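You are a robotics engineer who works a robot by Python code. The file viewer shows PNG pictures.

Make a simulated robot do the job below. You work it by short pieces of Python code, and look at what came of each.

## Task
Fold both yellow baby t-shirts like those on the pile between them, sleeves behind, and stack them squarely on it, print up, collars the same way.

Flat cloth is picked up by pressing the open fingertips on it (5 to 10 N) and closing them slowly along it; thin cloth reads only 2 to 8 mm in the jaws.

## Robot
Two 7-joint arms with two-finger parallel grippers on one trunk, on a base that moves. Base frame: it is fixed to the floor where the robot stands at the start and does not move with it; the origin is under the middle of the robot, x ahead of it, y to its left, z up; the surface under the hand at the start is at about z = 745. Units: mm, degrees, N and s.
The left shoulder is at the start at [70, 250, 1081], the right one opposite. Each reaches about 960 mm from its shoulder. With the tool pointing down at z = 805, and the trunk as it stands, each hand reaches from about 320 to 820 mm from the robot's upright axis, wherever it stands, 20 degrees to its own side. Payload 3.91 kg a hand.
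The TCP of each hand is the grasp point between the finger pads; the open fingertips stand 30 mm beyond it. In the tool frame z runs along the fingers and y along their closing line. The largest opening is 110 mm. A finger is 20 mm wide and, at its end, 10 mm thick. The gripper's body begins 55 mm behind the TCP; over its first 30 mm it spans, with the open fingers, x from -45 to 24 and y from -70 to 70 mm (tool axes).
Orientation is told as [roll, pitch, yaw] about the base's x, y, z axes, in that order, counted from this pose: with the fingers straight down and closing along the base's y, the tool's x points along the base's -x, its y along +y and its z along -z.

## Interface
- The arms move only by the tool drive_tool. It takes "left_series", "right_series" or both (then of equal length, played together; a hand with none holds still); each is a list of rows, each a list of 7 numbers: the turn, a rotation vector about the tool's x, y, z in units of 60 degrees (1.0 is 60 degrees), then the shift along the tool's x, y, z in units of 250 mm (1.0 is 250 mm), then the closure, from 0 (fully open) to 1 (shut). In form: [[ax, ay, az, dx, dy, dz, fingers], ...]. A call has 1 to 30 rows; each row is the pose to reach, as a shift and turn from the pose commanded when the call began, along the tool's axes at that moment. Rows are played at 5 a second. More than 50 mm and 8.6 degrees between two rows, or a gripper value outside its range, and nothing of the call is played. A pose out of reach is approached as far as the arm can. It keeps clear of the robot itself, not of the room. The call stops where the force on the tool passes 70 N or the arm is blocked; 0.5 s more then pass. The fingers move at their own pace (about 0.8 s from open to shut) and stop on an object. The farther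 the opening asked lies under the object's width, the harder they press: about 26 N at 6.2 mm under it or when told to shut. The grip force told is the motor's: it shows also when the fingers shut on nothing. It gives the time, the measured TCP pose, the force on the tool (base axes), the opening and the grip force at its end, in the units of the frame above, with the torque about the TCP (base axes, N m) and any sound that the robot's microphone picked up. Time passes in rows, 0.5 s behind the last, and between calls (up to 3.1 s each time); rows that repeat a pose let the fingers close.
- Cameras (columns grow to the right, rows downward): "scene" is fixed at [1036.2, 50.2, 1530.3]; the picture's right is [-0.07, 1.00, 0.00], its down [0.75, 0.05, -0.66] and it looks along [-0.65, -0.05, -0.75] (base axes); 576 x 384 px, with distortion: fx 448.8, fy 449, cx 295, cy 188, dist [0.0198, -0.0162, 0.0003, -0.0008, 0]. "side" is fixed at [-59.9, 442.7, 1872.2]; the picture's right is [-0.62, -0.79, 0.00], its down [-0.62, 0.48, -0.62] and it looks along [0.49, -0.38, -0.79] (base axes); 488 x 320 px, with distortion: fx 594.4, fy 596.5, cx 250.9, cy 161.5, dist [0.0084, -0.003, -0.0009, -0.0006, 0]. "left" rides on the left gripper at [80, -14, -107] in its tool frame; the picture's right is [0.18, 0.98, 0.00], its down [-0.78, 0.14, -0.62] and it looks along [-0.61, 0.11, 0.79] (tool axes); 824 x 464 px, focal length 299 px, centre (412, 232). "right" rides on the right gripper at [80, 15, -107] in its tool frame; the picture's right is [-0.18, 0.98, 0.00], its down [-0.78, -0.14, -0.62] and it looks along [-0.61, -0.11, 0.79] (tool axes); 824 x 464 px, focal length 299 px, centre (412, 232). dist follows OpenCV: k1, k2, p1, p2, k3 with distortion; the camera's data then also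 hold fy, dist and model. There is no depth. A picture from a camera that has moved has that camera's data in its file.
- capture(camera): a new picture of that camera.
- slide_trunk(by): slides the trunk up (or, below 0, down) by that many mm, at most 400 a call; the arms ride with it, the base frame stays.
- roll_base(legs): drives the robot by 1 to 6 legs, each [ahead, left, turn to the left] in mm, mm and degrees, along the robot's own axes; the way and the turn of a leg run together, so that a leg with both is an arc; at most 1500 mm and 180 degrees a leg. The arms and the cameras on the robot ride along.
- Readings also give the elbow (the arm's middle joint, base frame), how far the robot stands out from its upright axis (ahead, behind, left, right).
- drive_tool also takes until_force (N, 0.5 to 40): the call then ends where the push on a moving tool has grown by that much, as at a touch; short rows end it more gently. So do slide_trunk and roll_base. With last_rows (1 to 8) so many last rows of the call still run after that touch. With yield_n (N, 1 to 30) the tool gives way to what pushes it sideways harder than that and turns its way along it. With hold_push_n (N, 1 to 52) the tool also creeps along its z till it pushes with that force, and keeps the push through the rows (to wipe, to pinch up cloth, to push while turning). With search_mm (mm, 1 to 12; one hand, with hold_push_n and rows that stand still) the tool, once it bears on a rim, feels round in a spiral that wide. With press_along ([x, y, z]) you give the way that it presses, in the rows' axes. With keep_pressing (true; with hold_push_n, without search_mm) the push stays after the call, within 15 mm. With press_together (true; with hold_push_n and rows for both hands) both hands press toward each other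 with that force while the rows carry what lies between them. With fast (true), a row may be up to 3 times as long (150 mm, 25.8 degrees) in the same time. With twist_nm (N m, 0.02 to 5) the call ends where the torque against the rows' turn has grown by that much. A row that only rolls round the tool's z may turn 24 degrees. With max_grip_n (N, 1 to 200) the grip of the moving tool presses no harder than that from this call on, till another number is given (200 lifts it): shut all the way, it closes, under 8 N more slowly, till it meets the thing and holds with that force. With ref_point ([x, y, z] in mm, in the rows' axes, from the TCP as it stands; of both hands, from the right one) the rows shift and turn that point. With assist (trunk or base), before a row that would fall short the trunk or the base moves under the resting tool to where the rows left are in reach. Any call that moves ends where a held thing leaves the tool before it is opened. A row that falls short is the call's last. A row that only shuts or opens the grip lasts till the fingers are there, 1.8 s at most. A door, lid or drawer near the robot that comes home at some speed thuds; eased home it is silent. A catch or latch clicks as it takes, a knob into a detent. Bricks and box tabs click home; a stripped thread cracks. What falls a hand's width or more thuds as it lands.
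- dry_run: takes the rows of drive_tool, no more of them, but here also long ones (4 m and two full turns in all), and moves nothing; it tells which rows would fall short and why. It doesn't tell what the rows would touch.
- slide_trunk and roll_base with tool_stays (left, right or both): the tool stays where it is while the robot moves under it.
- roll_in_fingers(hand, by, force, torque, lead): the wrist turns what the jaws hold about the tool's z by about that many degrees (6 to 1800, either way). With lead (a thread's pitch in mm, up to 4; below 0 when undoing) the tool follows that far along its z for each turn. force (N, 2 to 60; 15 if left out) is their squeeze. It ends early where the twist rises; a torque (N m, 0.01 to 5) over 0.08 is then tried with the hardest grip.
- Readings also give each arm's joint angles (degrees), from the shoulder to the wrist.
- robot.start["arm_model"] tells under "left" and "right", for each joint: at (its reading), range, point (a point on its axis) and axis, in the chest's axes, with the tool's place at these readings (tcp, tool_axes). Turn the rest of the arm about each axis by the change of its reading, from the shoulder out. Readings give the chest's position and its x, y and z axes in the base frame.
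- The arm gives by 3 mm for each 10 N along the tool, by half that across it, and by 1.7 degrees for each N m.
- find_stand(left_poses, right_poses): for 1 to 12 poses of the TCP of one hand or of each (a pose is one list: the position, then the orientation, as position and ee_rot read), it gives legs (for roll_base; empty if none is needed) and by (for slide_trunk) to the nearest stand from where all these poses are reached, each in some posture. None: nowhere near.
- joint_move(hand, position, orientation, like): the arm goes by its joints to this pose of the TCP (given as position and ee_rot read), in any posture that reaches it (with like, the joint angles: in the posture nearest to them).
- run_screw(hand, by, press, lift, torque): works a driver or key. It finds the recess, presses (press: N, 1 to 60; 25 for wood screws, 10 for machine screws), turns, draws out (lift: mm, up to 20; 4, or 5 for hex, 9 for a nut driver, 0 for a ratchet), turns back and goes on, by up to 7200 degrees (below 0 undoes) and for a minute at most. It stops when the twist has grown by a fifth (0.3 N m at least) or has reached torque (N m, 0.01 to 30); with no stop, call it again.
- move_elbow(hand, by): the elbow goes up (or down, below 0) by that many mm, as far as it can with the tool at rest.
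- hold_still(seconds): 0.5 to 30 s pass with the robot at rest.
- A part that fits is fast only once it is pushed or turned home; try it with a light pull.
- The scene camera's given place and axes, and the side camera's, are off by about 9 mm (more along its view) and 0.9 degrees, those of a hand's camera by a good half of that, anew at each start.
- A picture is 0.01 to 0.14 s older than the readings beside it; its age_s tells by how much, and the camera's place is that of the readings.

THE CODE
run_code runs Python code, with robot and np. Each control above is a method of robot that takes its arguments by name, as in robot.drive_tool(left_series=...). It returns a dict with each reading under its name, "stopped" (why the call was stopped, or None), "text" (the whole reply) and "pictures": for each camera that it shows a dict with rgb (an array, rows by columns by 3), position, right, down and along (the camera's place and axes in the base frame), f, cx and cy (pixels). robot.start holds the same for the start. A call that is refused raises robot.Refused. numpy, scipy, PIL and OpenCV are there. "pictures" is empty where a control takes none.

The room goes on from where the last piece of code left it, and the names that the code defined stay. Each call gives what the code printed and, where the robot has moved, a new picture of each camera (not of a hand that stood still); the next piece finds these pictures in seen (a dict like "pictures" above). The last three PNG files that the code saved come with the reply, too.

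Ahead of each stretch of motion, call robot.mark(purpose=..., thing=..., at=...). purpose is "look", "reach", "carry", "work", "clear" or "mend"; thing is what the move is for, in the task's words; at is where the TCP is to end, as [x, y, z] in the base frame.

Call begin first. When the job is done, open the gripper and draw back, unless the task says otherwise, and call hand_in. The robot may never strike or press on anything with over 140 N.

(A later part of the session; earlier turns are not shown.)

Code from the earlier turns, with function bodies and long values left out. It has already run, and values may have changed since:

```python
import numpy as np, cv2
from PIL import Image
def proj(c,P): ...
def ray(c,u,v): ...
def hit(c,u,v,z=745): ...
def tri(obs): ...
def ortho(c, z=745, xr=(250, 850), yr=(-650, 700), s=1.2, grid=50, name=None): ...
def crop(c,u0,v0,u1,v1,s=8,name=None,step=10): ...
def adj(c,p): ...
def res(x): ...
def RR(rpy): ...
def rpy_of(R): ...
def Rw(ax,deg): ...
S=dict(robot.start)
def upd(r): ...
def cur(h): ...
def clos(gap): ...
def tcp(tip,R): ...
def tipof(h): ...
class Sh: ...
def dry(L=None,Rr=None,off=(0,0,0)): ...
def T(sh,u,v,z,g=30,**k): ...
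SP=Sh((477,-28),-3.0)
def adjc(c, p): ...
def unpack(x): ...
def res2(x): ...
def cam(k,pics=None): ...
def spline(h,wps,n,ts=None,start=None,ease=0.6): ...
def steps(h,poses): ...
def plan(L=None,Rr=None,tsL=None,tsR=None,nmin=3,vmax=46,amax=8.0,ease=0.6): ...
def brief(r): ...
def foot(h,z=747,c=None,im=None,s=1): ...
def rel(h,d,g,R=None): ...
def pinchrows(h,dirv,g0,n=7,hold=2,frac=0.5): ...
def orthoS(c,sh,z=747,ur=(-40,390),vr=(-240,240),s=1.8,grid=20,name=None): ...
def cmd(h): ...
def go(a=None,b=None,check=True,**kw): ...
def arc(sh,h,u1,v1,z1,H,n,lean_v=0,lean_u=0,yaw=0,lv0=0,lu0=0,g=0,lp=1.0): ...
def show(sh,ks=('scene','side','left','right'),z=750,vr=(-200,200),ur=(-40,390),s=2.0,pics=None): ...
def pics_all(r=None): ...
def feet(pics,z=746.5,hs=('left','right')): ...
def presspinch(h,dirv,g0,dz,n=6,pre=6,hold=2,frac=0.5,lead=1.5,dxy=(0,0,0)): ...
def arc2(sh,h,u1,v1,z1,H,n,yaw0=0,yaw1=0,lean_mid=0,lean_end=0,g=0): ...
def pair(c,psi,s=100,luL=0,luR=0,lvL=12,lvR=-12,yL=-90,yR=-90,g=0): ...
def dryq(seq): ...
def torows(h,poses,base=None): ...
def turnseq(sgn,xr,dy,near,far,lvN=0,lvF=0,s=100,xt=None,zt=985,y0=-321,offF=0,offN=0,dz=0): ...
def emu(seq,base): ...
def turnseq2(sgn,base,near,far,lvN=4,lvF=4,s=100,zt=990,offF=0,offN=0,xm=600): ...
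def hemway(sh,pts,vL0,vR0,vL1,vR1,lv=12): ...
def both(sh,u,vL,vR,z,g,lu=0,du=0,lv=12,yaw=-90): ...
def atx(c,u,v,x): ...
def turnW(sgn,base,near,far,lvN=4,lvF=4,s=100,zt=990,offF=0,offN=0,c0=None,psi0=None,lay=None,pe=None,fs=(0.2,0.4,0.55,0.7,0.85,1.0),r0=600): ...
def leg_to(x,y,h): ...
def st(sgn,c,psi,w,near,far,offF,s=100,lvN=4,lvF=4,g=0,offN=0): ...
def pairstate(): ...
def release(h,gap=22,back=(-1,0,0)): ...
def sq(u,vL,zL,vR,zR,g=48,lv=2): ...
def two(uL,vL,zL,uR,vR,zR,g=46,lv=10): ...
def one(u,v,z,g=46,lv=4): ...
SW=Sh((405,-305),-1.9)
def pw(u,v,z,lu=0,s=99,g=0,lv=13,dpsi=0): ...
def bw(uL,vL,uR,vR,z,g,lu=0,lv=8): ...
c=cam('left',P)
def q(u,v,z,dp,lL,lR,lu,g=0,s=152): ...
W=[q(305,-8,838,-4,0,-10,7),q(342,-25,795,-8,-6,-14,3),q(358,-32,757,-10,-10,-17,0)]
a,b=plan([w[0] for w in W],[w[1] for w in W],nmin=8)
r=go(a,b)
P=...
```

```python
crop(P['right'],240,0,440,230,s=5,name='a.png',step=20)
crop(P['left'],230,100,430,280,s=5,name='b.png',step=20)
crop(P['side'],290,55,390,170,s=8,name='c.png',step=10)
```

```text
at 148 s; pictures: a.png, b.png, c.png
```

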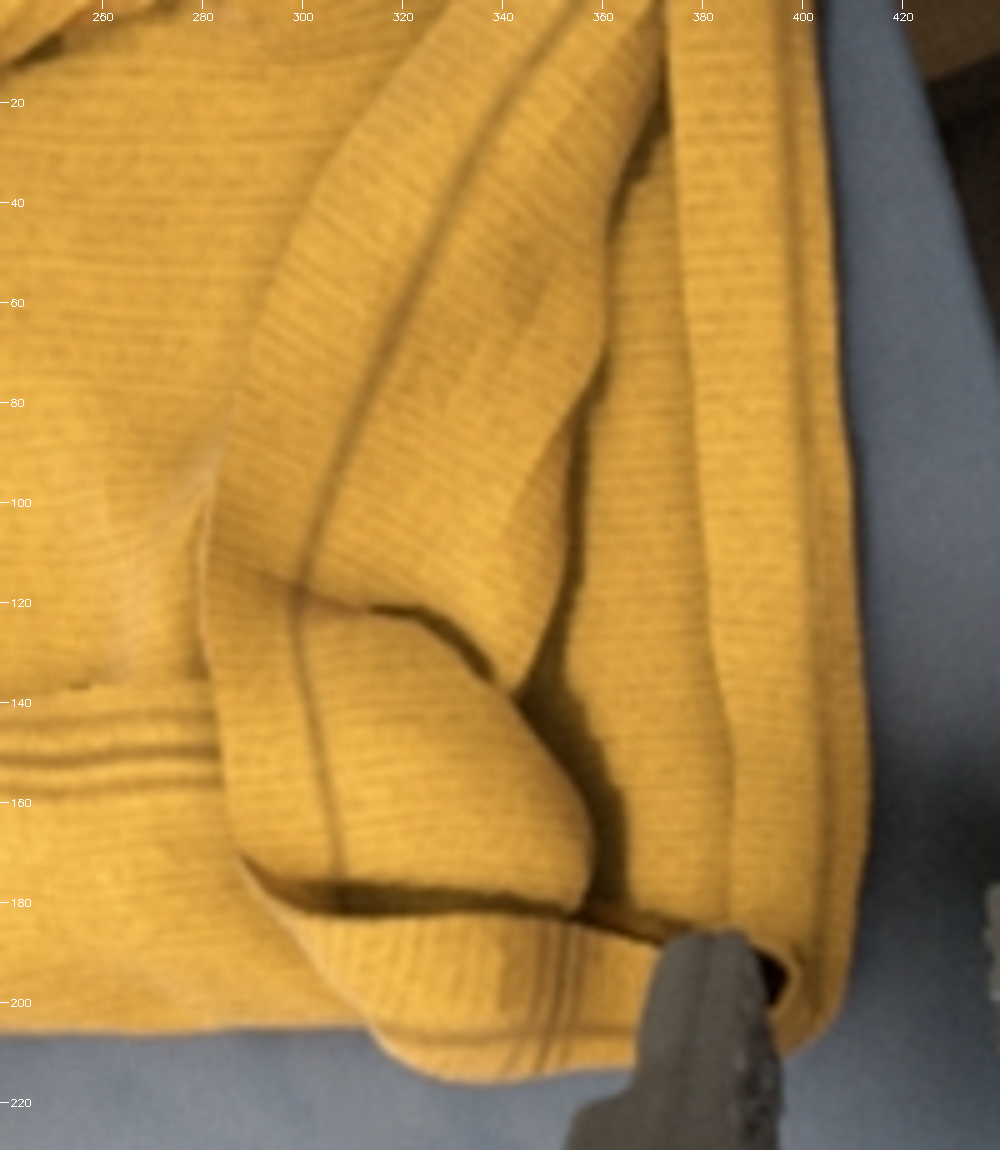

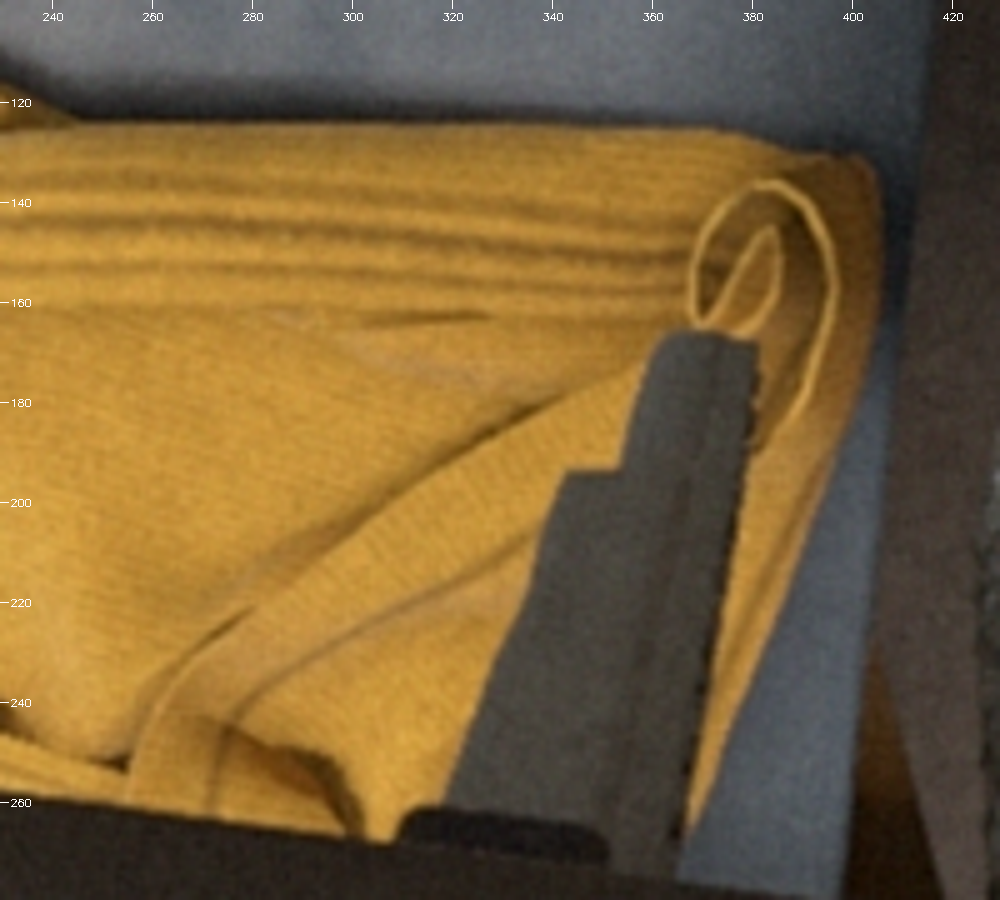

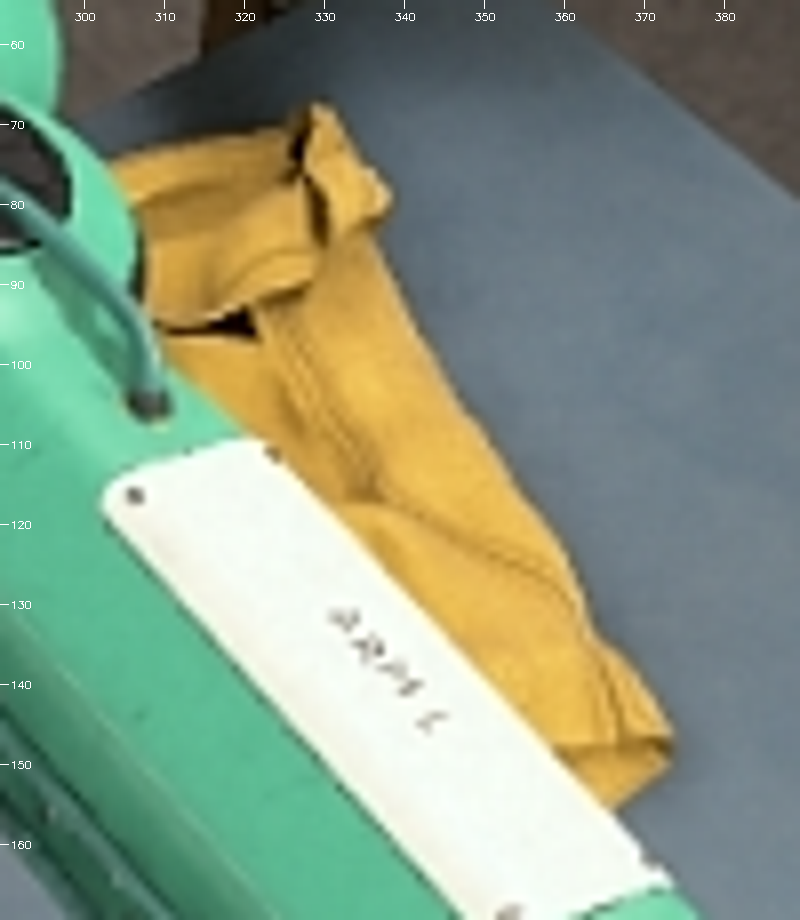

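```python
o=SW(82.5,45,0); SK=Sh((o[0],o[1]),-20.0); print(o)
L=[T(SP,170,-135,850,g=50,yaw=-90,lean_v=-4),T(SP,95,-120,835,g=70,yaw=-90),T(SP,86,-114,789,g=70,yaw=-90)]
Rr=[T(SK,170,-100,850,g=30,yaw=-90,lean_v=-15),T(SK,35,-80,805,g=30,yaw=-90,lean_v=-14)]
a,b=plan(L,Rr,nmin=8)
robot.mark(purpose='mend',thing='top shirt of the pile',at=[float(x) for x in a[-1][0]])
r=go(a,b)
if r:
    P=pics_all(r)
    ims=[orthoS(cam(k,P),SP,z=797,vr=(-130,110),ur=(-30,210),s=3) for k in ('left','scene','side')]
    Image.fromarray(np.hstack(ims)).save('p.png')
    show(SK,ks=('right','scene'),z=752,vr=(-140,140),ur=(-40,260),s=2.6,pics=P)
```

```text
[ 488.94662584 -262.7600425     0.        ]
t 150.8 stopped None
left tip [ 557.3 -146.6  788.4] rot [-0.3, -0.3, -92.9] F [0.1, -0.4, -0.3] M [0.04, 0.02, 0.0] gap 70.3 gf 0.1 j [92.4, 35.4, -103.7, 109.8, 87.9, -77.5, -18.6]
right tip [ 495.6 -350.3  804.2] rot [-0.2, 14.2, -109.8] F [0.1, 0.0, 0.0] M [-0.01, 0.02, 0.01] gap 28.3 gf 0.0 j [96.5, 39.2, -107.8, 124.3, -97.6, 62.1, 16.0]
left joints allow a turn about the tool's z of: [150.0, -190.0]
right joints allow a turn about the tool's z of: [160.0, -190.0]
at 151 s; pictures: scene, right, left, side, v0.png
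```

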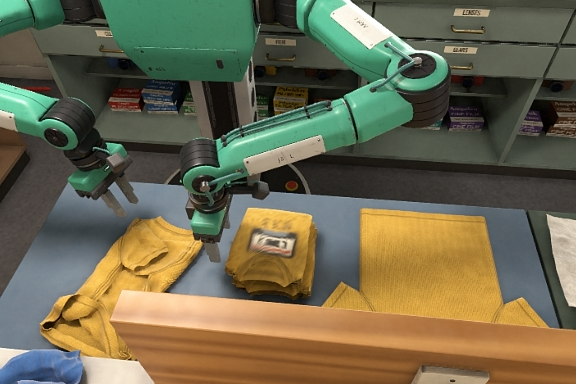

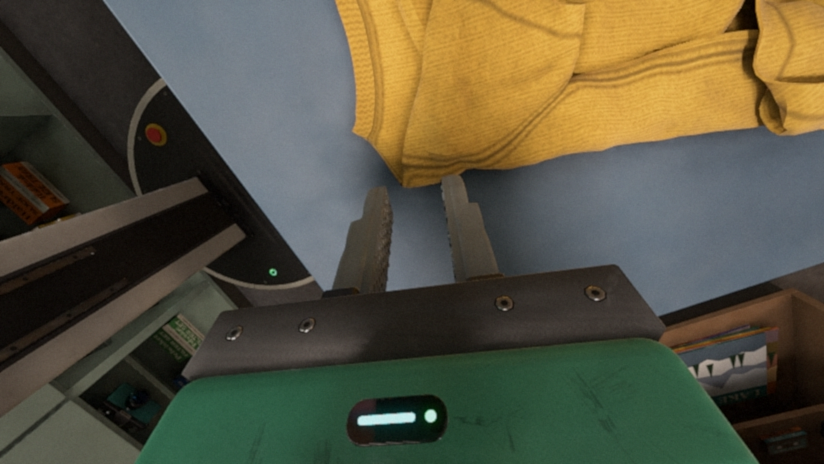

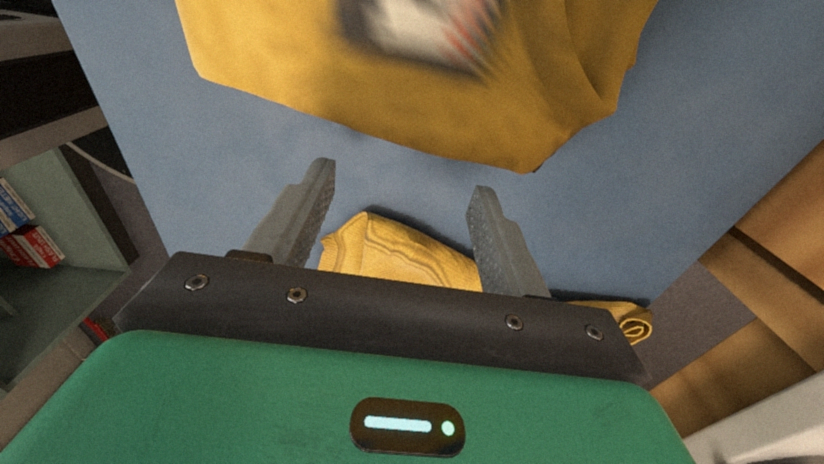

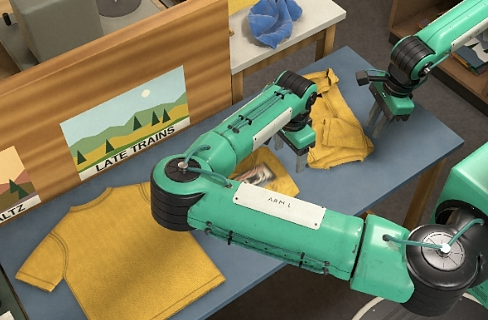

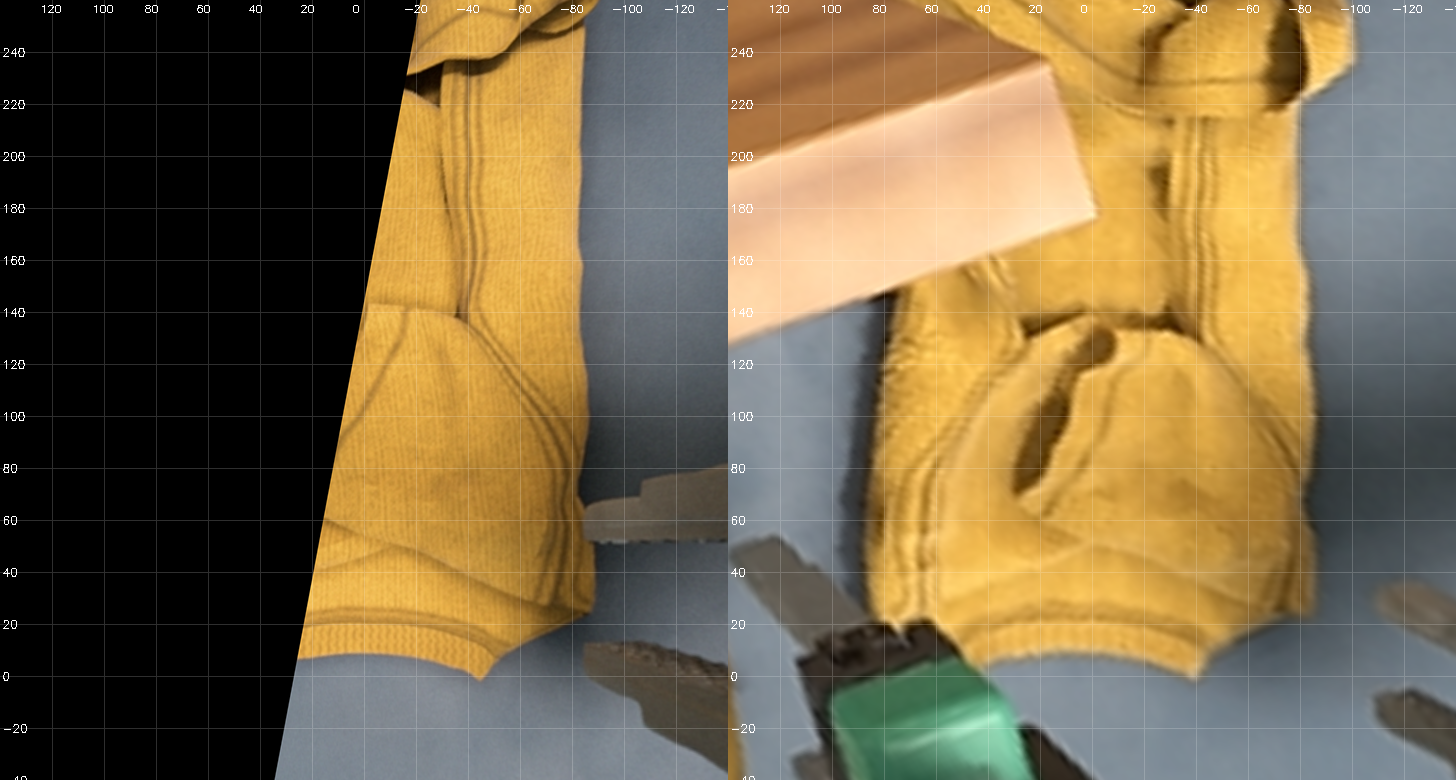

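View p.png

```text
The path p.png is not an absolute path, it should start with `/`. Maybe you meant /p.png?
```

```python
ims=[orthoS(cam(k,P),SP,z=797,vr=(-130,110),ur=(-30,210),s=2.6) for k in ('left','scene','side')]
Image.fromarray(np.hstack(ims)).save('p2.png')
crop(P['scene'],200,190,340,310,s=7,name='p3.png')
```

```text
at 151 s; pictures: p2.png, p3.png
```

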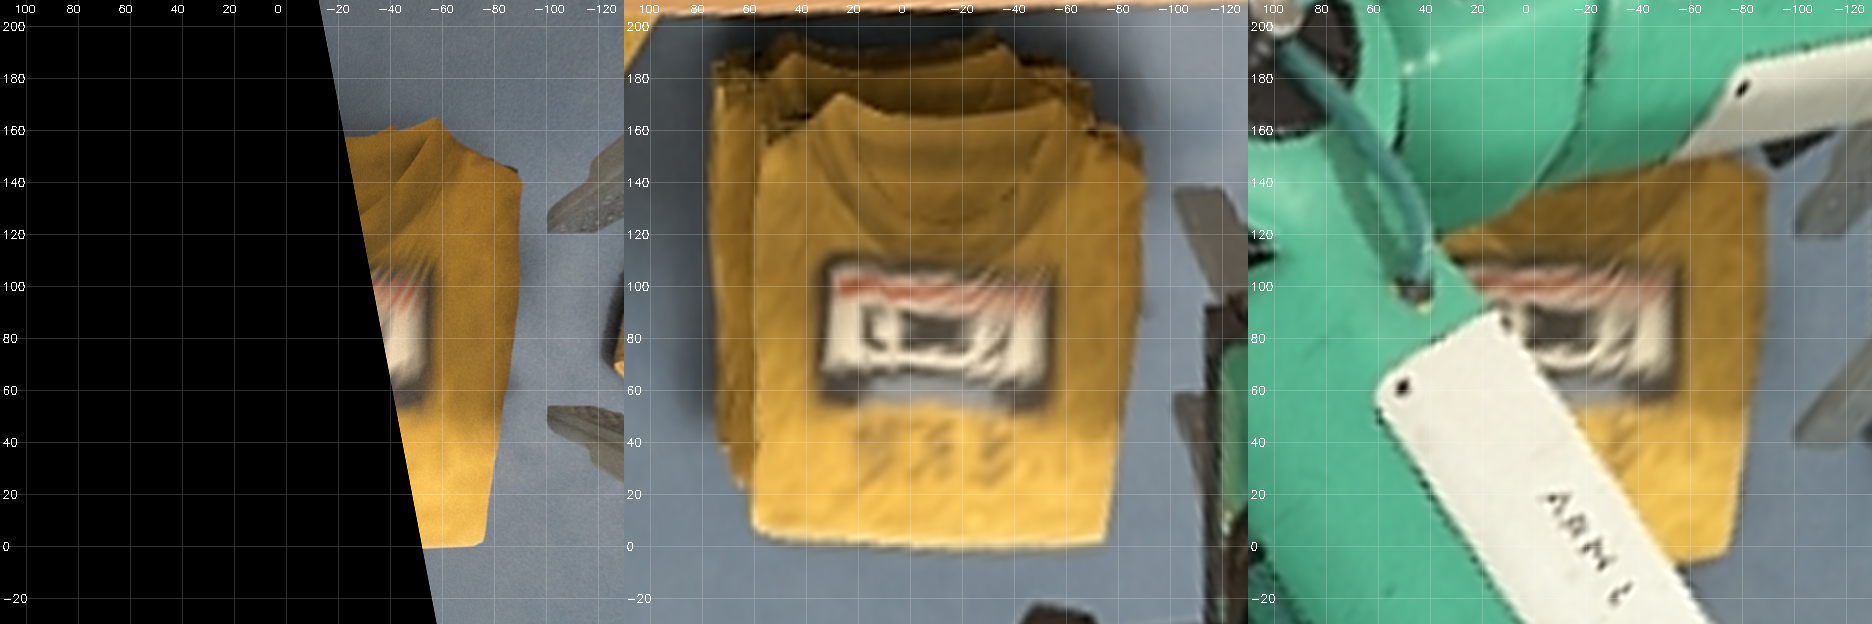

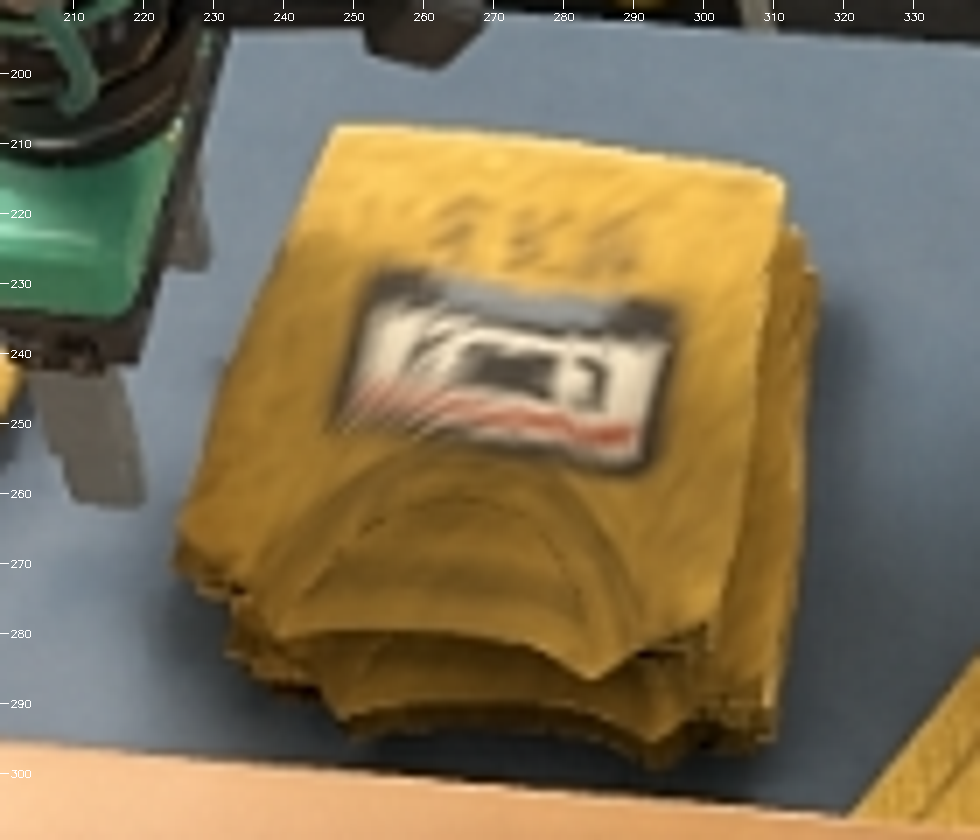

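```python
a=[T(SP,86,v,789,g=70,yaw=-92) for v in (-104,-97,-91,-86,-86)]
robot.mark(purpose='mend',thing='top shirt of the pile',at=[float(x) for x in a[-1][0]])
st0=a[-1]
a+=spline('left',[T(SP,86,-105,792,g=70,yaw=-93,lean_v=2),T(SK,84,68,785,g=70,yaw=-90,lean_v=12)],5,start=st0)
b=spline('right',[T(SK,88,-68,785,g=70,yaw=-90,lean_v=-14)],len(a))
r=go(a,b)
if r:
    P=pics_all(r)
    ims=[orthoS(cam(k,P),SP,z=797,vr=(-130,110),ur=(-30,210),s=2.6) for k in ('scene','side')]
    Image.fromarray(np.hstack(ims)).save('p2.png')
    show(SK,ks=('left','right'),z=752,vr=(-140,140),ur=(-40,260),s=2.6,pics=P)
```

```text
t 153.4 stopped None
left tip [ 591.3 -228.1  785. ] rot [0.2, -11.9, -110.2] F [0.3, -0.3, -0.3] M [0.03, 0.06, -0.01] gap 70.3 gf 0.0 j [88.0, 28.0, -99.3, 98.3, 94.4, -70.9, -41.4]
right tip [ 548.3 -357.2  785.4] rot [0.0, 14.0, -110.1] F [0.1, 0.0, 0.1] M [-0.02, 0.01, 0.01] gap 70.3 gf 0.0 j [94.5, 37.9, -108.5, 115.2, -95.8, 60.4, 8.2]
left joints allow a turn about the tool's z of: [130.0, -210.0]
right joints allow a turn about the tool's z of: [160.0, -180.0]
at 153 s; pictures: scene, right, left, side, p2.png, v0.png
```

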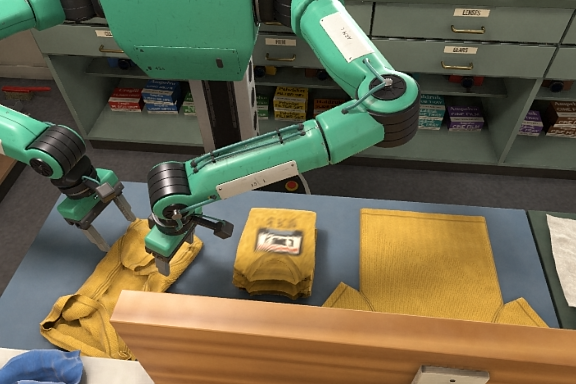

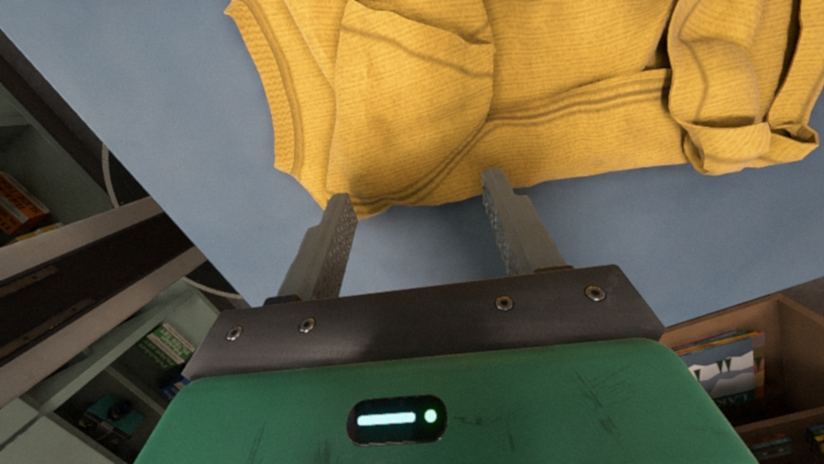

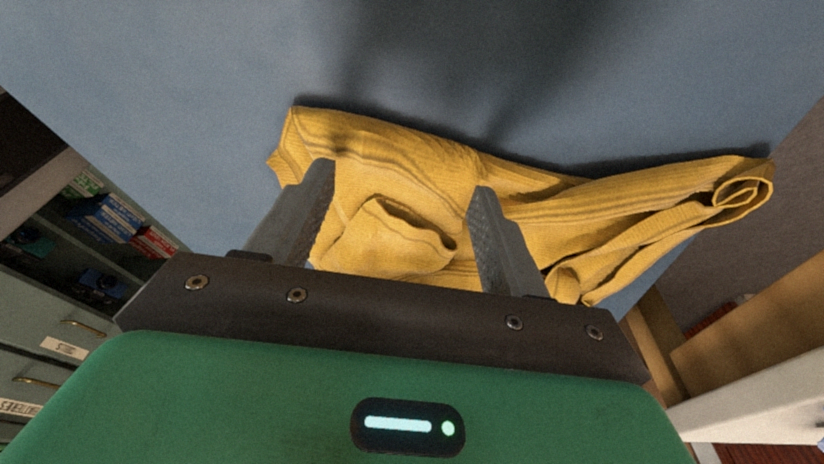

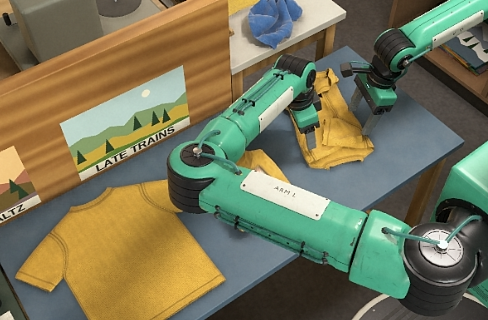

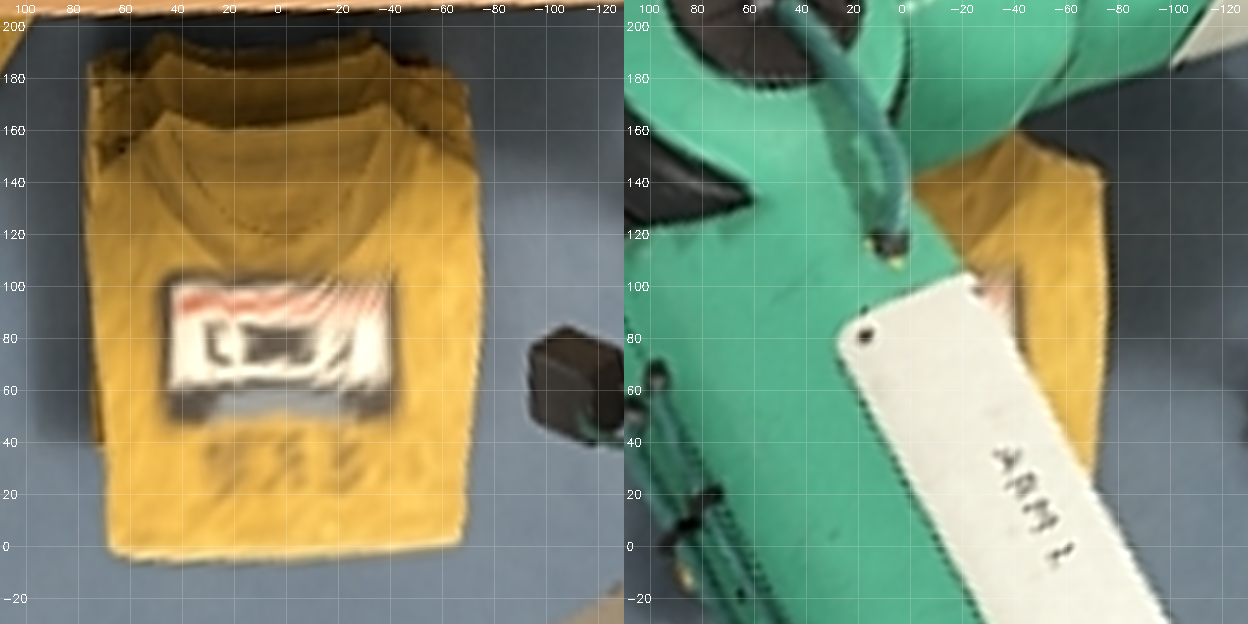

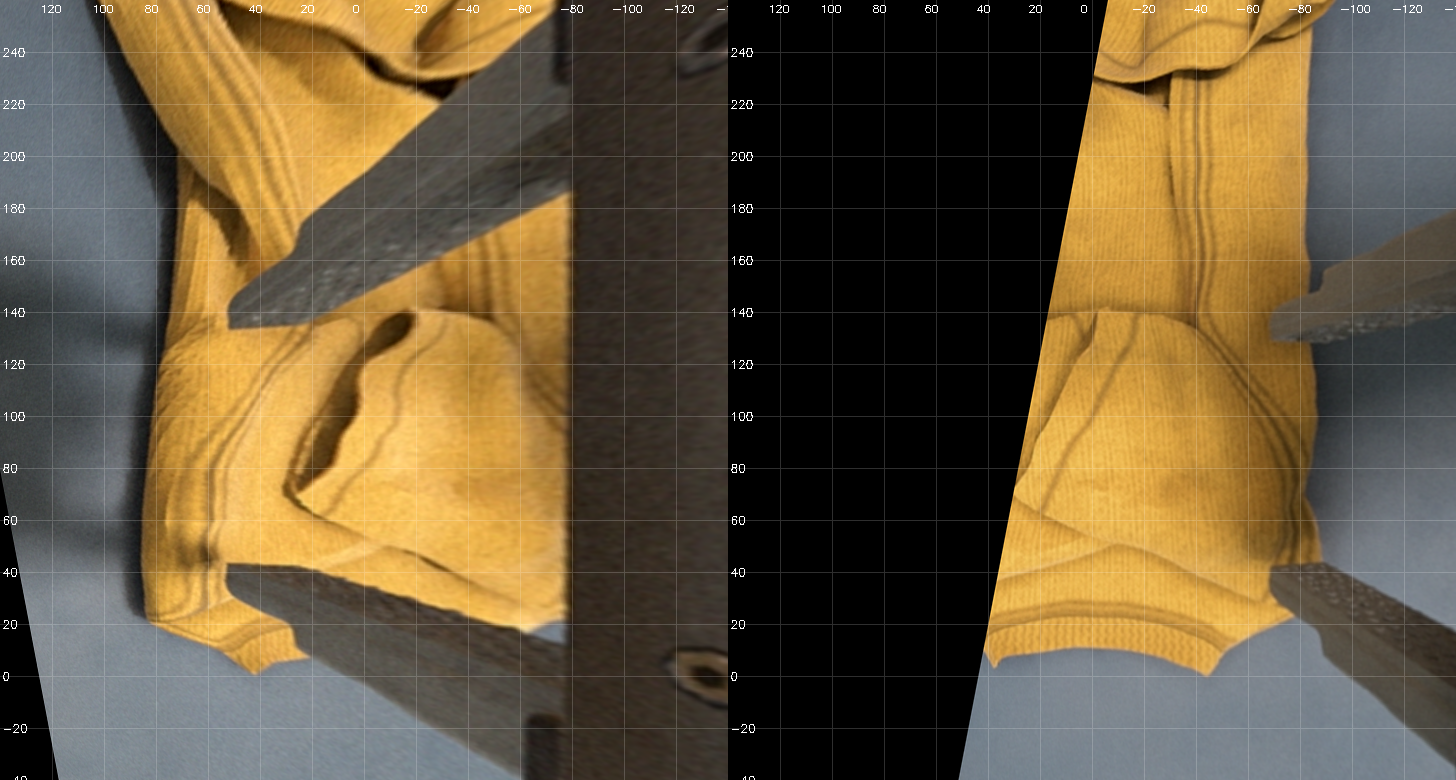

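```python
def KL(u,v,z,g=70,yaw=-90,lv=20,lu=0): return T(SK,u,v,z,g=g,yaw=yaw,lean_v=lv,lean_u=lu)
def KR(u,v,z,g=70,yaw=-90,lv=-20,lu=0): return T(SK,u,v,z,g=g,yaw=yaw,lean_v=lv,lean_u=lu)
a=[KL(82,68,768,lv=17),KL(82,68,755),KL(82,68,752),KL(82,60,752,yaw=-88),KL(82,50,752.3,yaw=-85.5),KL(82,40,752.6,yaw=-83.5),KL(82,40,752.6,yaw=-83.5),KL(82,40,752.6,yaw=-83.5),KL(82,40,752.6,yaw=-83.5),KL(82,40,752.6,yaw=-83.5)]
b=[KR(88,-69,768,lv=-17),KR(88,-69,755),KR(88,-69,752),KR(88,-69,752),KR(88,-69,752),KR(88,-66,752),KR(88,-57,752.3),KR(88,-46,752.8),KR(88,-37,753.3),KR(88,-35,753.5)]
a+=[KL(82,41,764,yaw=-84),KL(66,46,781,g=55,yaw=-86,lv=17),KL(40,53,788,g=40,yaw=-89,lv=13),KL(25,56,788,g=34,lv=11)]
b+=[KR(88,-36,765),KR(70,-42,782,g=55,lv=-17),KR(42,-52,788,g=40,lv=-13),KR(25,-56,788,g=34,lv=-11)]
robot.mark(purpose='mend',thing='right yellow t-shirt',at=[float(x) for x in a[-1][0]])
r=go(a,b,until_force=None) if False else go(a,b)
if r:
    P=pics_all(r)
    show(SK,ks=('left','right','scene','side'),z=752,vr=(-140,140),ur=(-40,260),s=2.6,pics=P)
```

```text
t 156.7 stopped None
left tip [ 531.6 -217.8  787.8] rot [-0.4, -11.1, -109.7] F [0.6, -0.4, -0.3] M [0.05, 0.08, -0.02] gap 33.7 gf 0.0 j [88.5, 31.6, -100.3, 109.6, 91.2, -70.7, -32.8]
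right tip [ 493.8 -323.7  787.1] rot [0.1, 10.8, -110.2] F [0.1, 0.2, 0.0] M [-0.03, 0.02, 0.01] gap 34.1 gf 0.0 j [95.1, 32.4, -108.9, 121.2, -99.0, 63.9, 20.5]
left joints allow a turn about the tool's z of: [130.0, -200.0]
right joints allow a turn about the tool's z of: [150.0, -190.0]
at 157 s; pictures: scene, right, left, side, v0.png, v1.png
```

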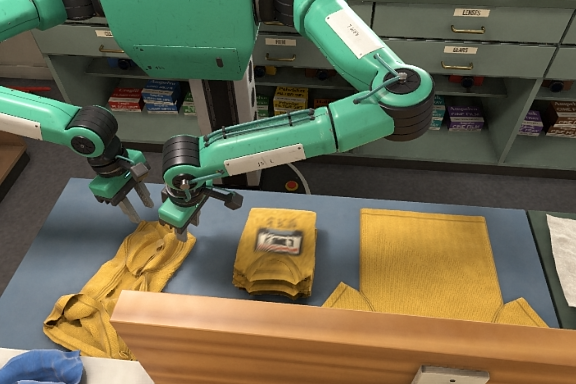

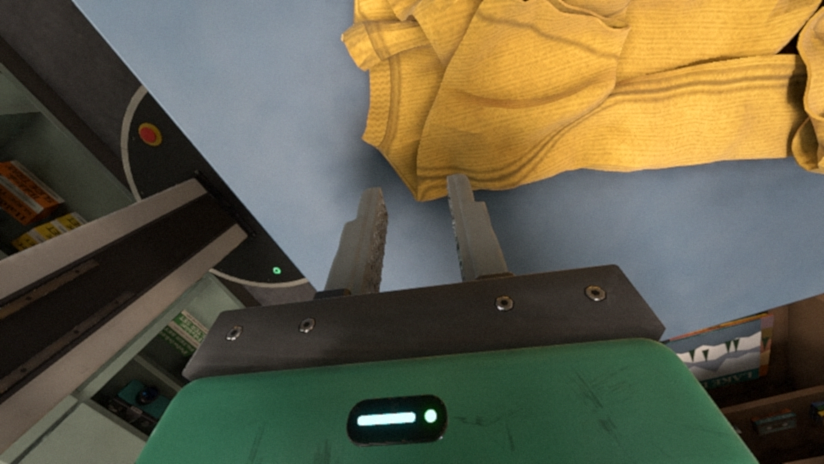

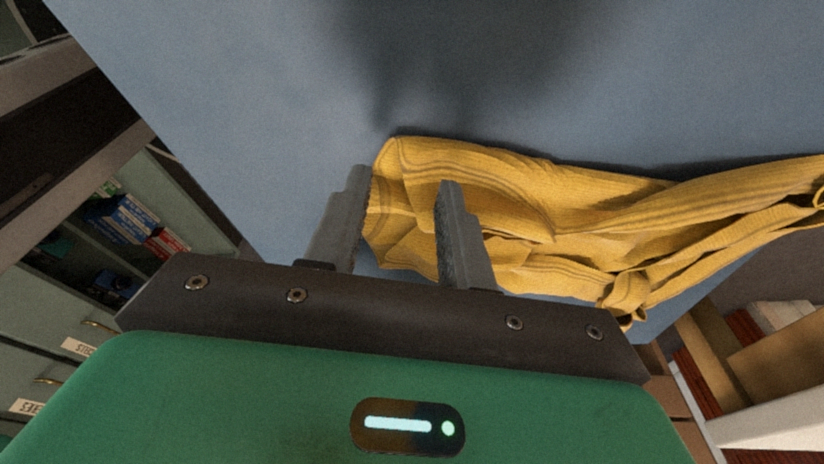

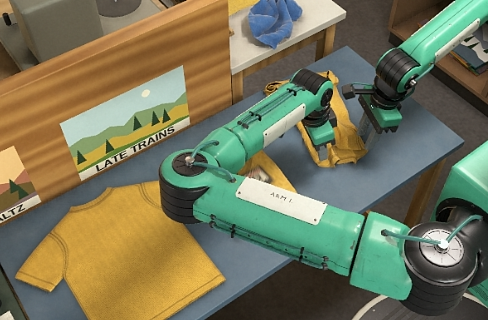

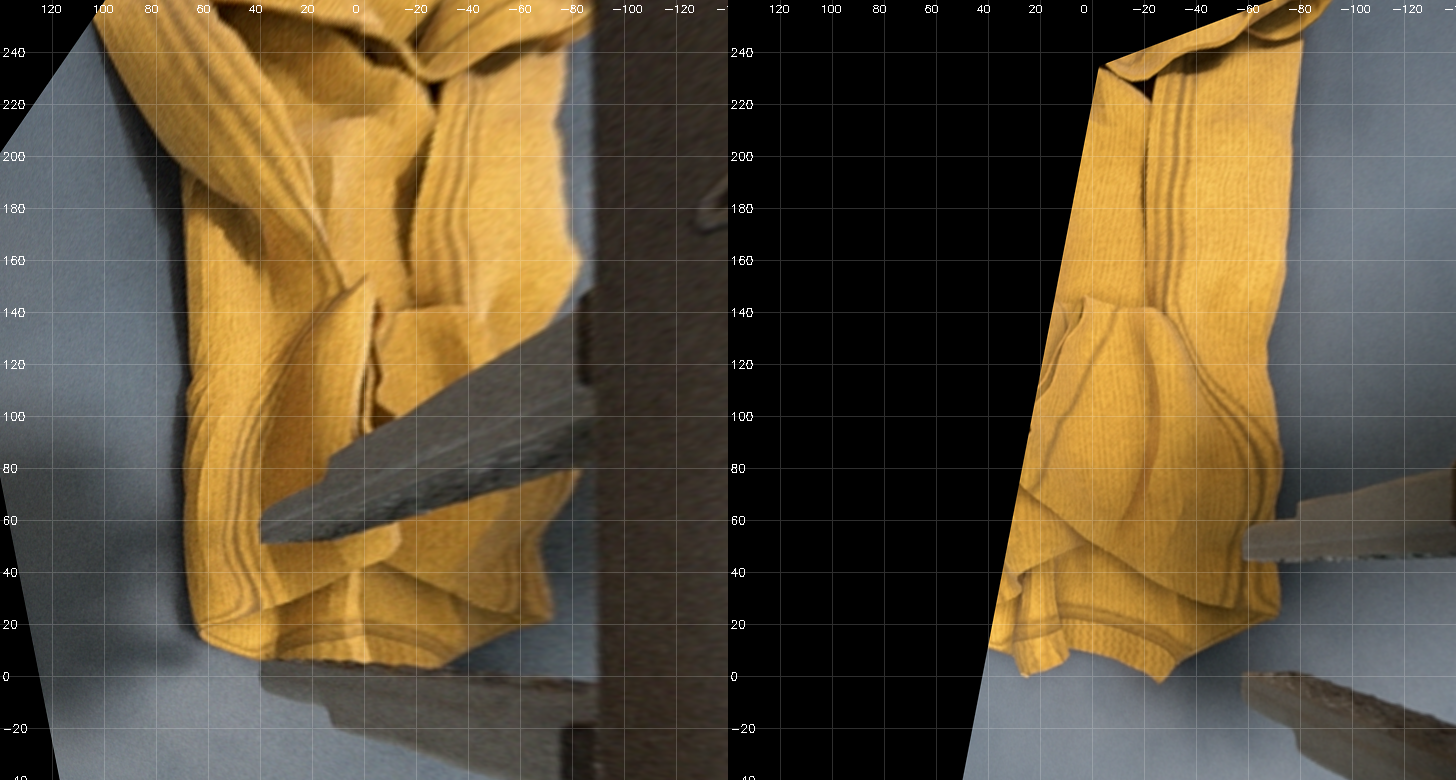

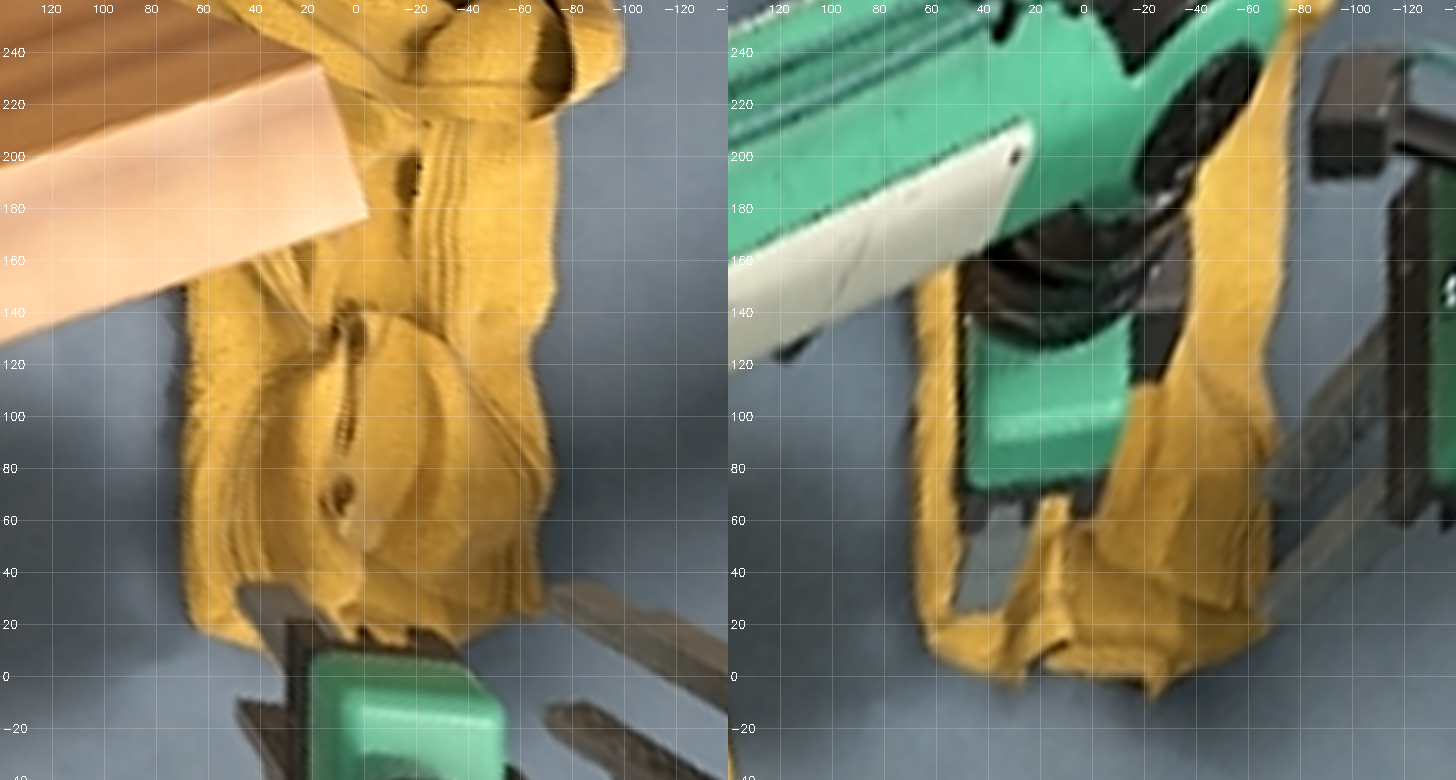

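```python
crop(P['right'],330,0,650,210,s=4,name='a.png',step=20)
crop(P['left'],350,120,620,310,s=4,name='b.png',step=20)
crop(P['scene'],95,205,205,305,s=9,name='c.png',step=10)
for k in ('left','right','scene'): print(k,np.round(SK.inv(cam(k,P)['position'])))
```

```text
left [ 17. 159. 905.]
right [ 40.  -1. 938.]
scene [ 417.  481. 1534.]
at 157 s; pictures: a.png, b.png, c.png
```

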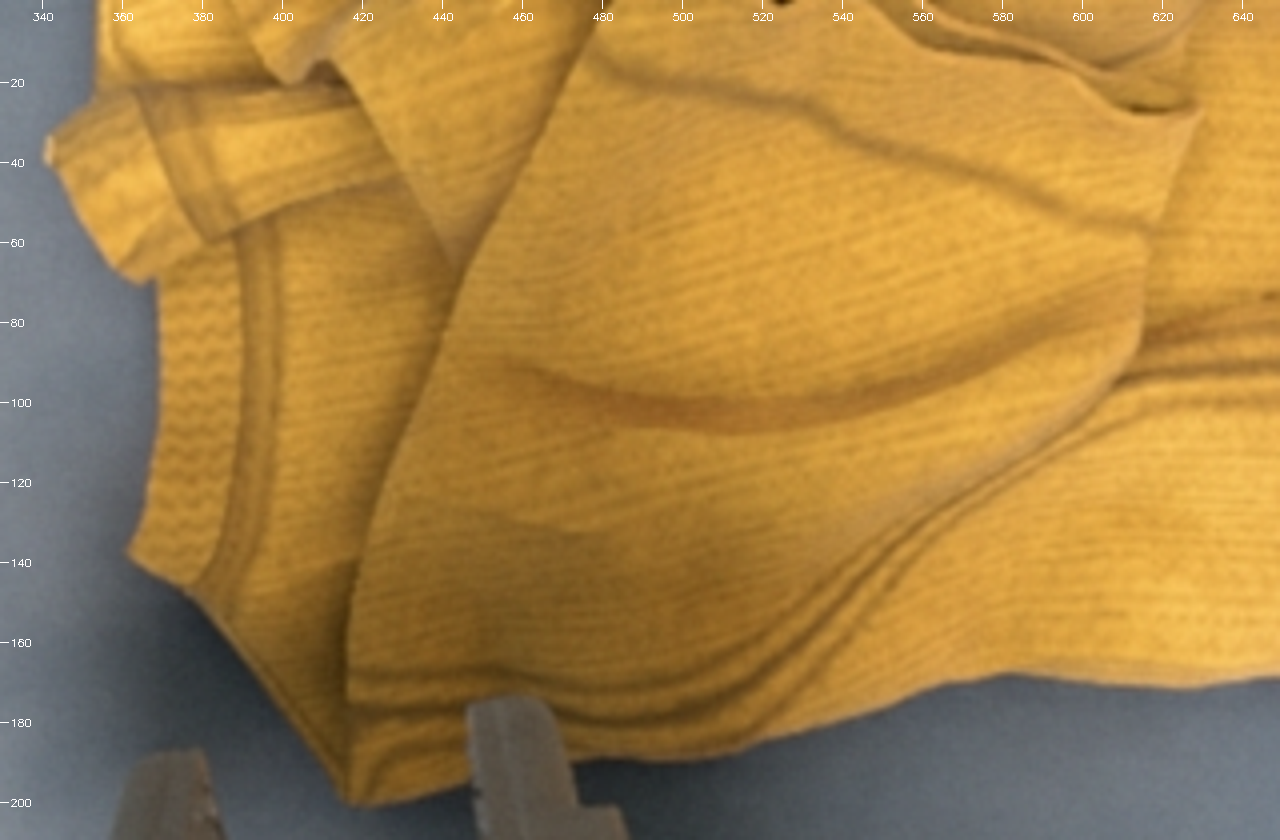

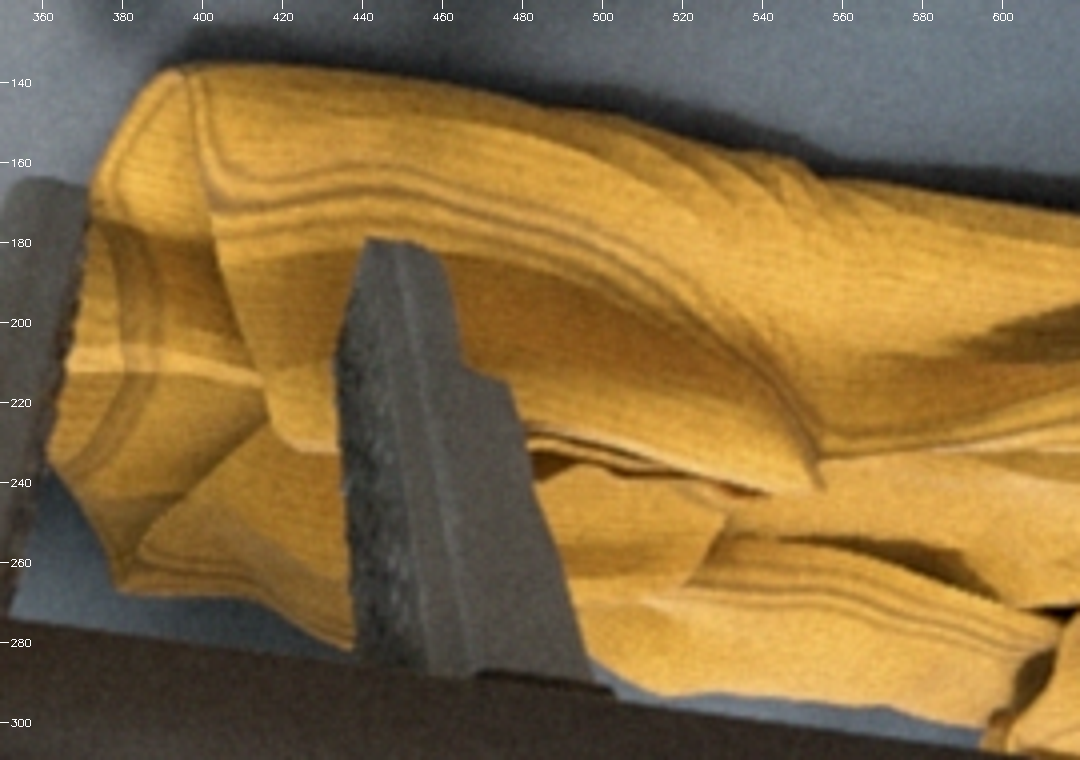

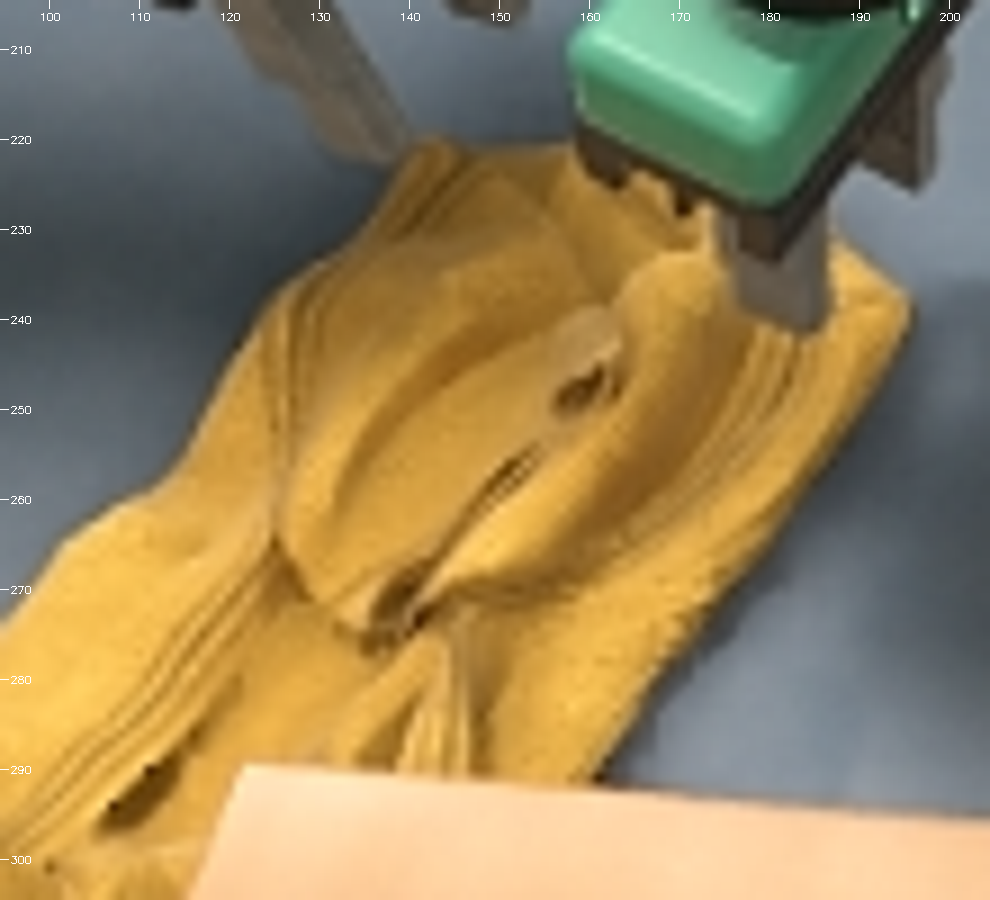

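```python
a,b=plan([KL(24,55,766,g=30,lv=9,lu=-5)],[KR(30,-61,766,g=30,lv=-9,lu=-5)],nmin=2)
robot.mark(purpose='mend',thing='right yellow t-shirt',at=[float(x) for x in KL(36,55,747)[0]])
r=go(a,b)
dz=766-751.5
a=presspinch('left',SK.u,30,dz,n=6,pre=6); b=presspinch('right',SK.u,30,dz,n=6,pre=6)
r=go(a,b,check=False,hold_push_n=7)
P=pics_all(r)
```

```text
t 157.4 stopped None
left tip [ 530.8 -220.1  766.1] rot [5.1, -8.7, -110.9] F [0.4, -0.4, -0.4] M [0.05, 0.06, -0.01] gap 29.6 gf 0.0 j [87.4, 31.4, -102.6, 112.6, 81.9, -68.0, -28.1]
right tip [ 495.9 -329.9  766.3] rot [5.3, 9.0, -109.2] F [-0.1, 0.0, -0.1] M [-0.01, -0.01, 0.0] gap 30.2 gf 0.1 j [94.2, 30.6, -111.5, 122.2, -106.8, 65.5, 25.1]
left joints allow a turn about the tool's z of: [140.0, -200.0]
right joints allow a turn about the tool's z of: [150.0, -200.0]
t 165.2 stopped None
left tip [ 543.3 -226.2  746.7] rot [5.2, -8.8, -111.2] F [-1.4, 0.5, 6.9] M [0.08, 0.05, -0.01] gap 4.9 gf 5.3 j [85.2, 29.9, -102.8, 109.0, 80.7, -66.8, -30.1]
right tip [ 509.2 -333.   747. ] rot [5.5, 9.2, -109.0] F [-0.6, -0.5, 6.6] M [-0.02, -0.03, 0.0] gap 6.2 gf 8.8 j [92.0, 30.8, -112.2, 119.3, -108.4, 64.0, 22.7]
left joints allow a turn about the tool's z of: [140.0, -220.0]
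right joints allow a turn about the tool's z of: [160.0, -200.0]
at 165 s; pictures: scene, right, left, side
```

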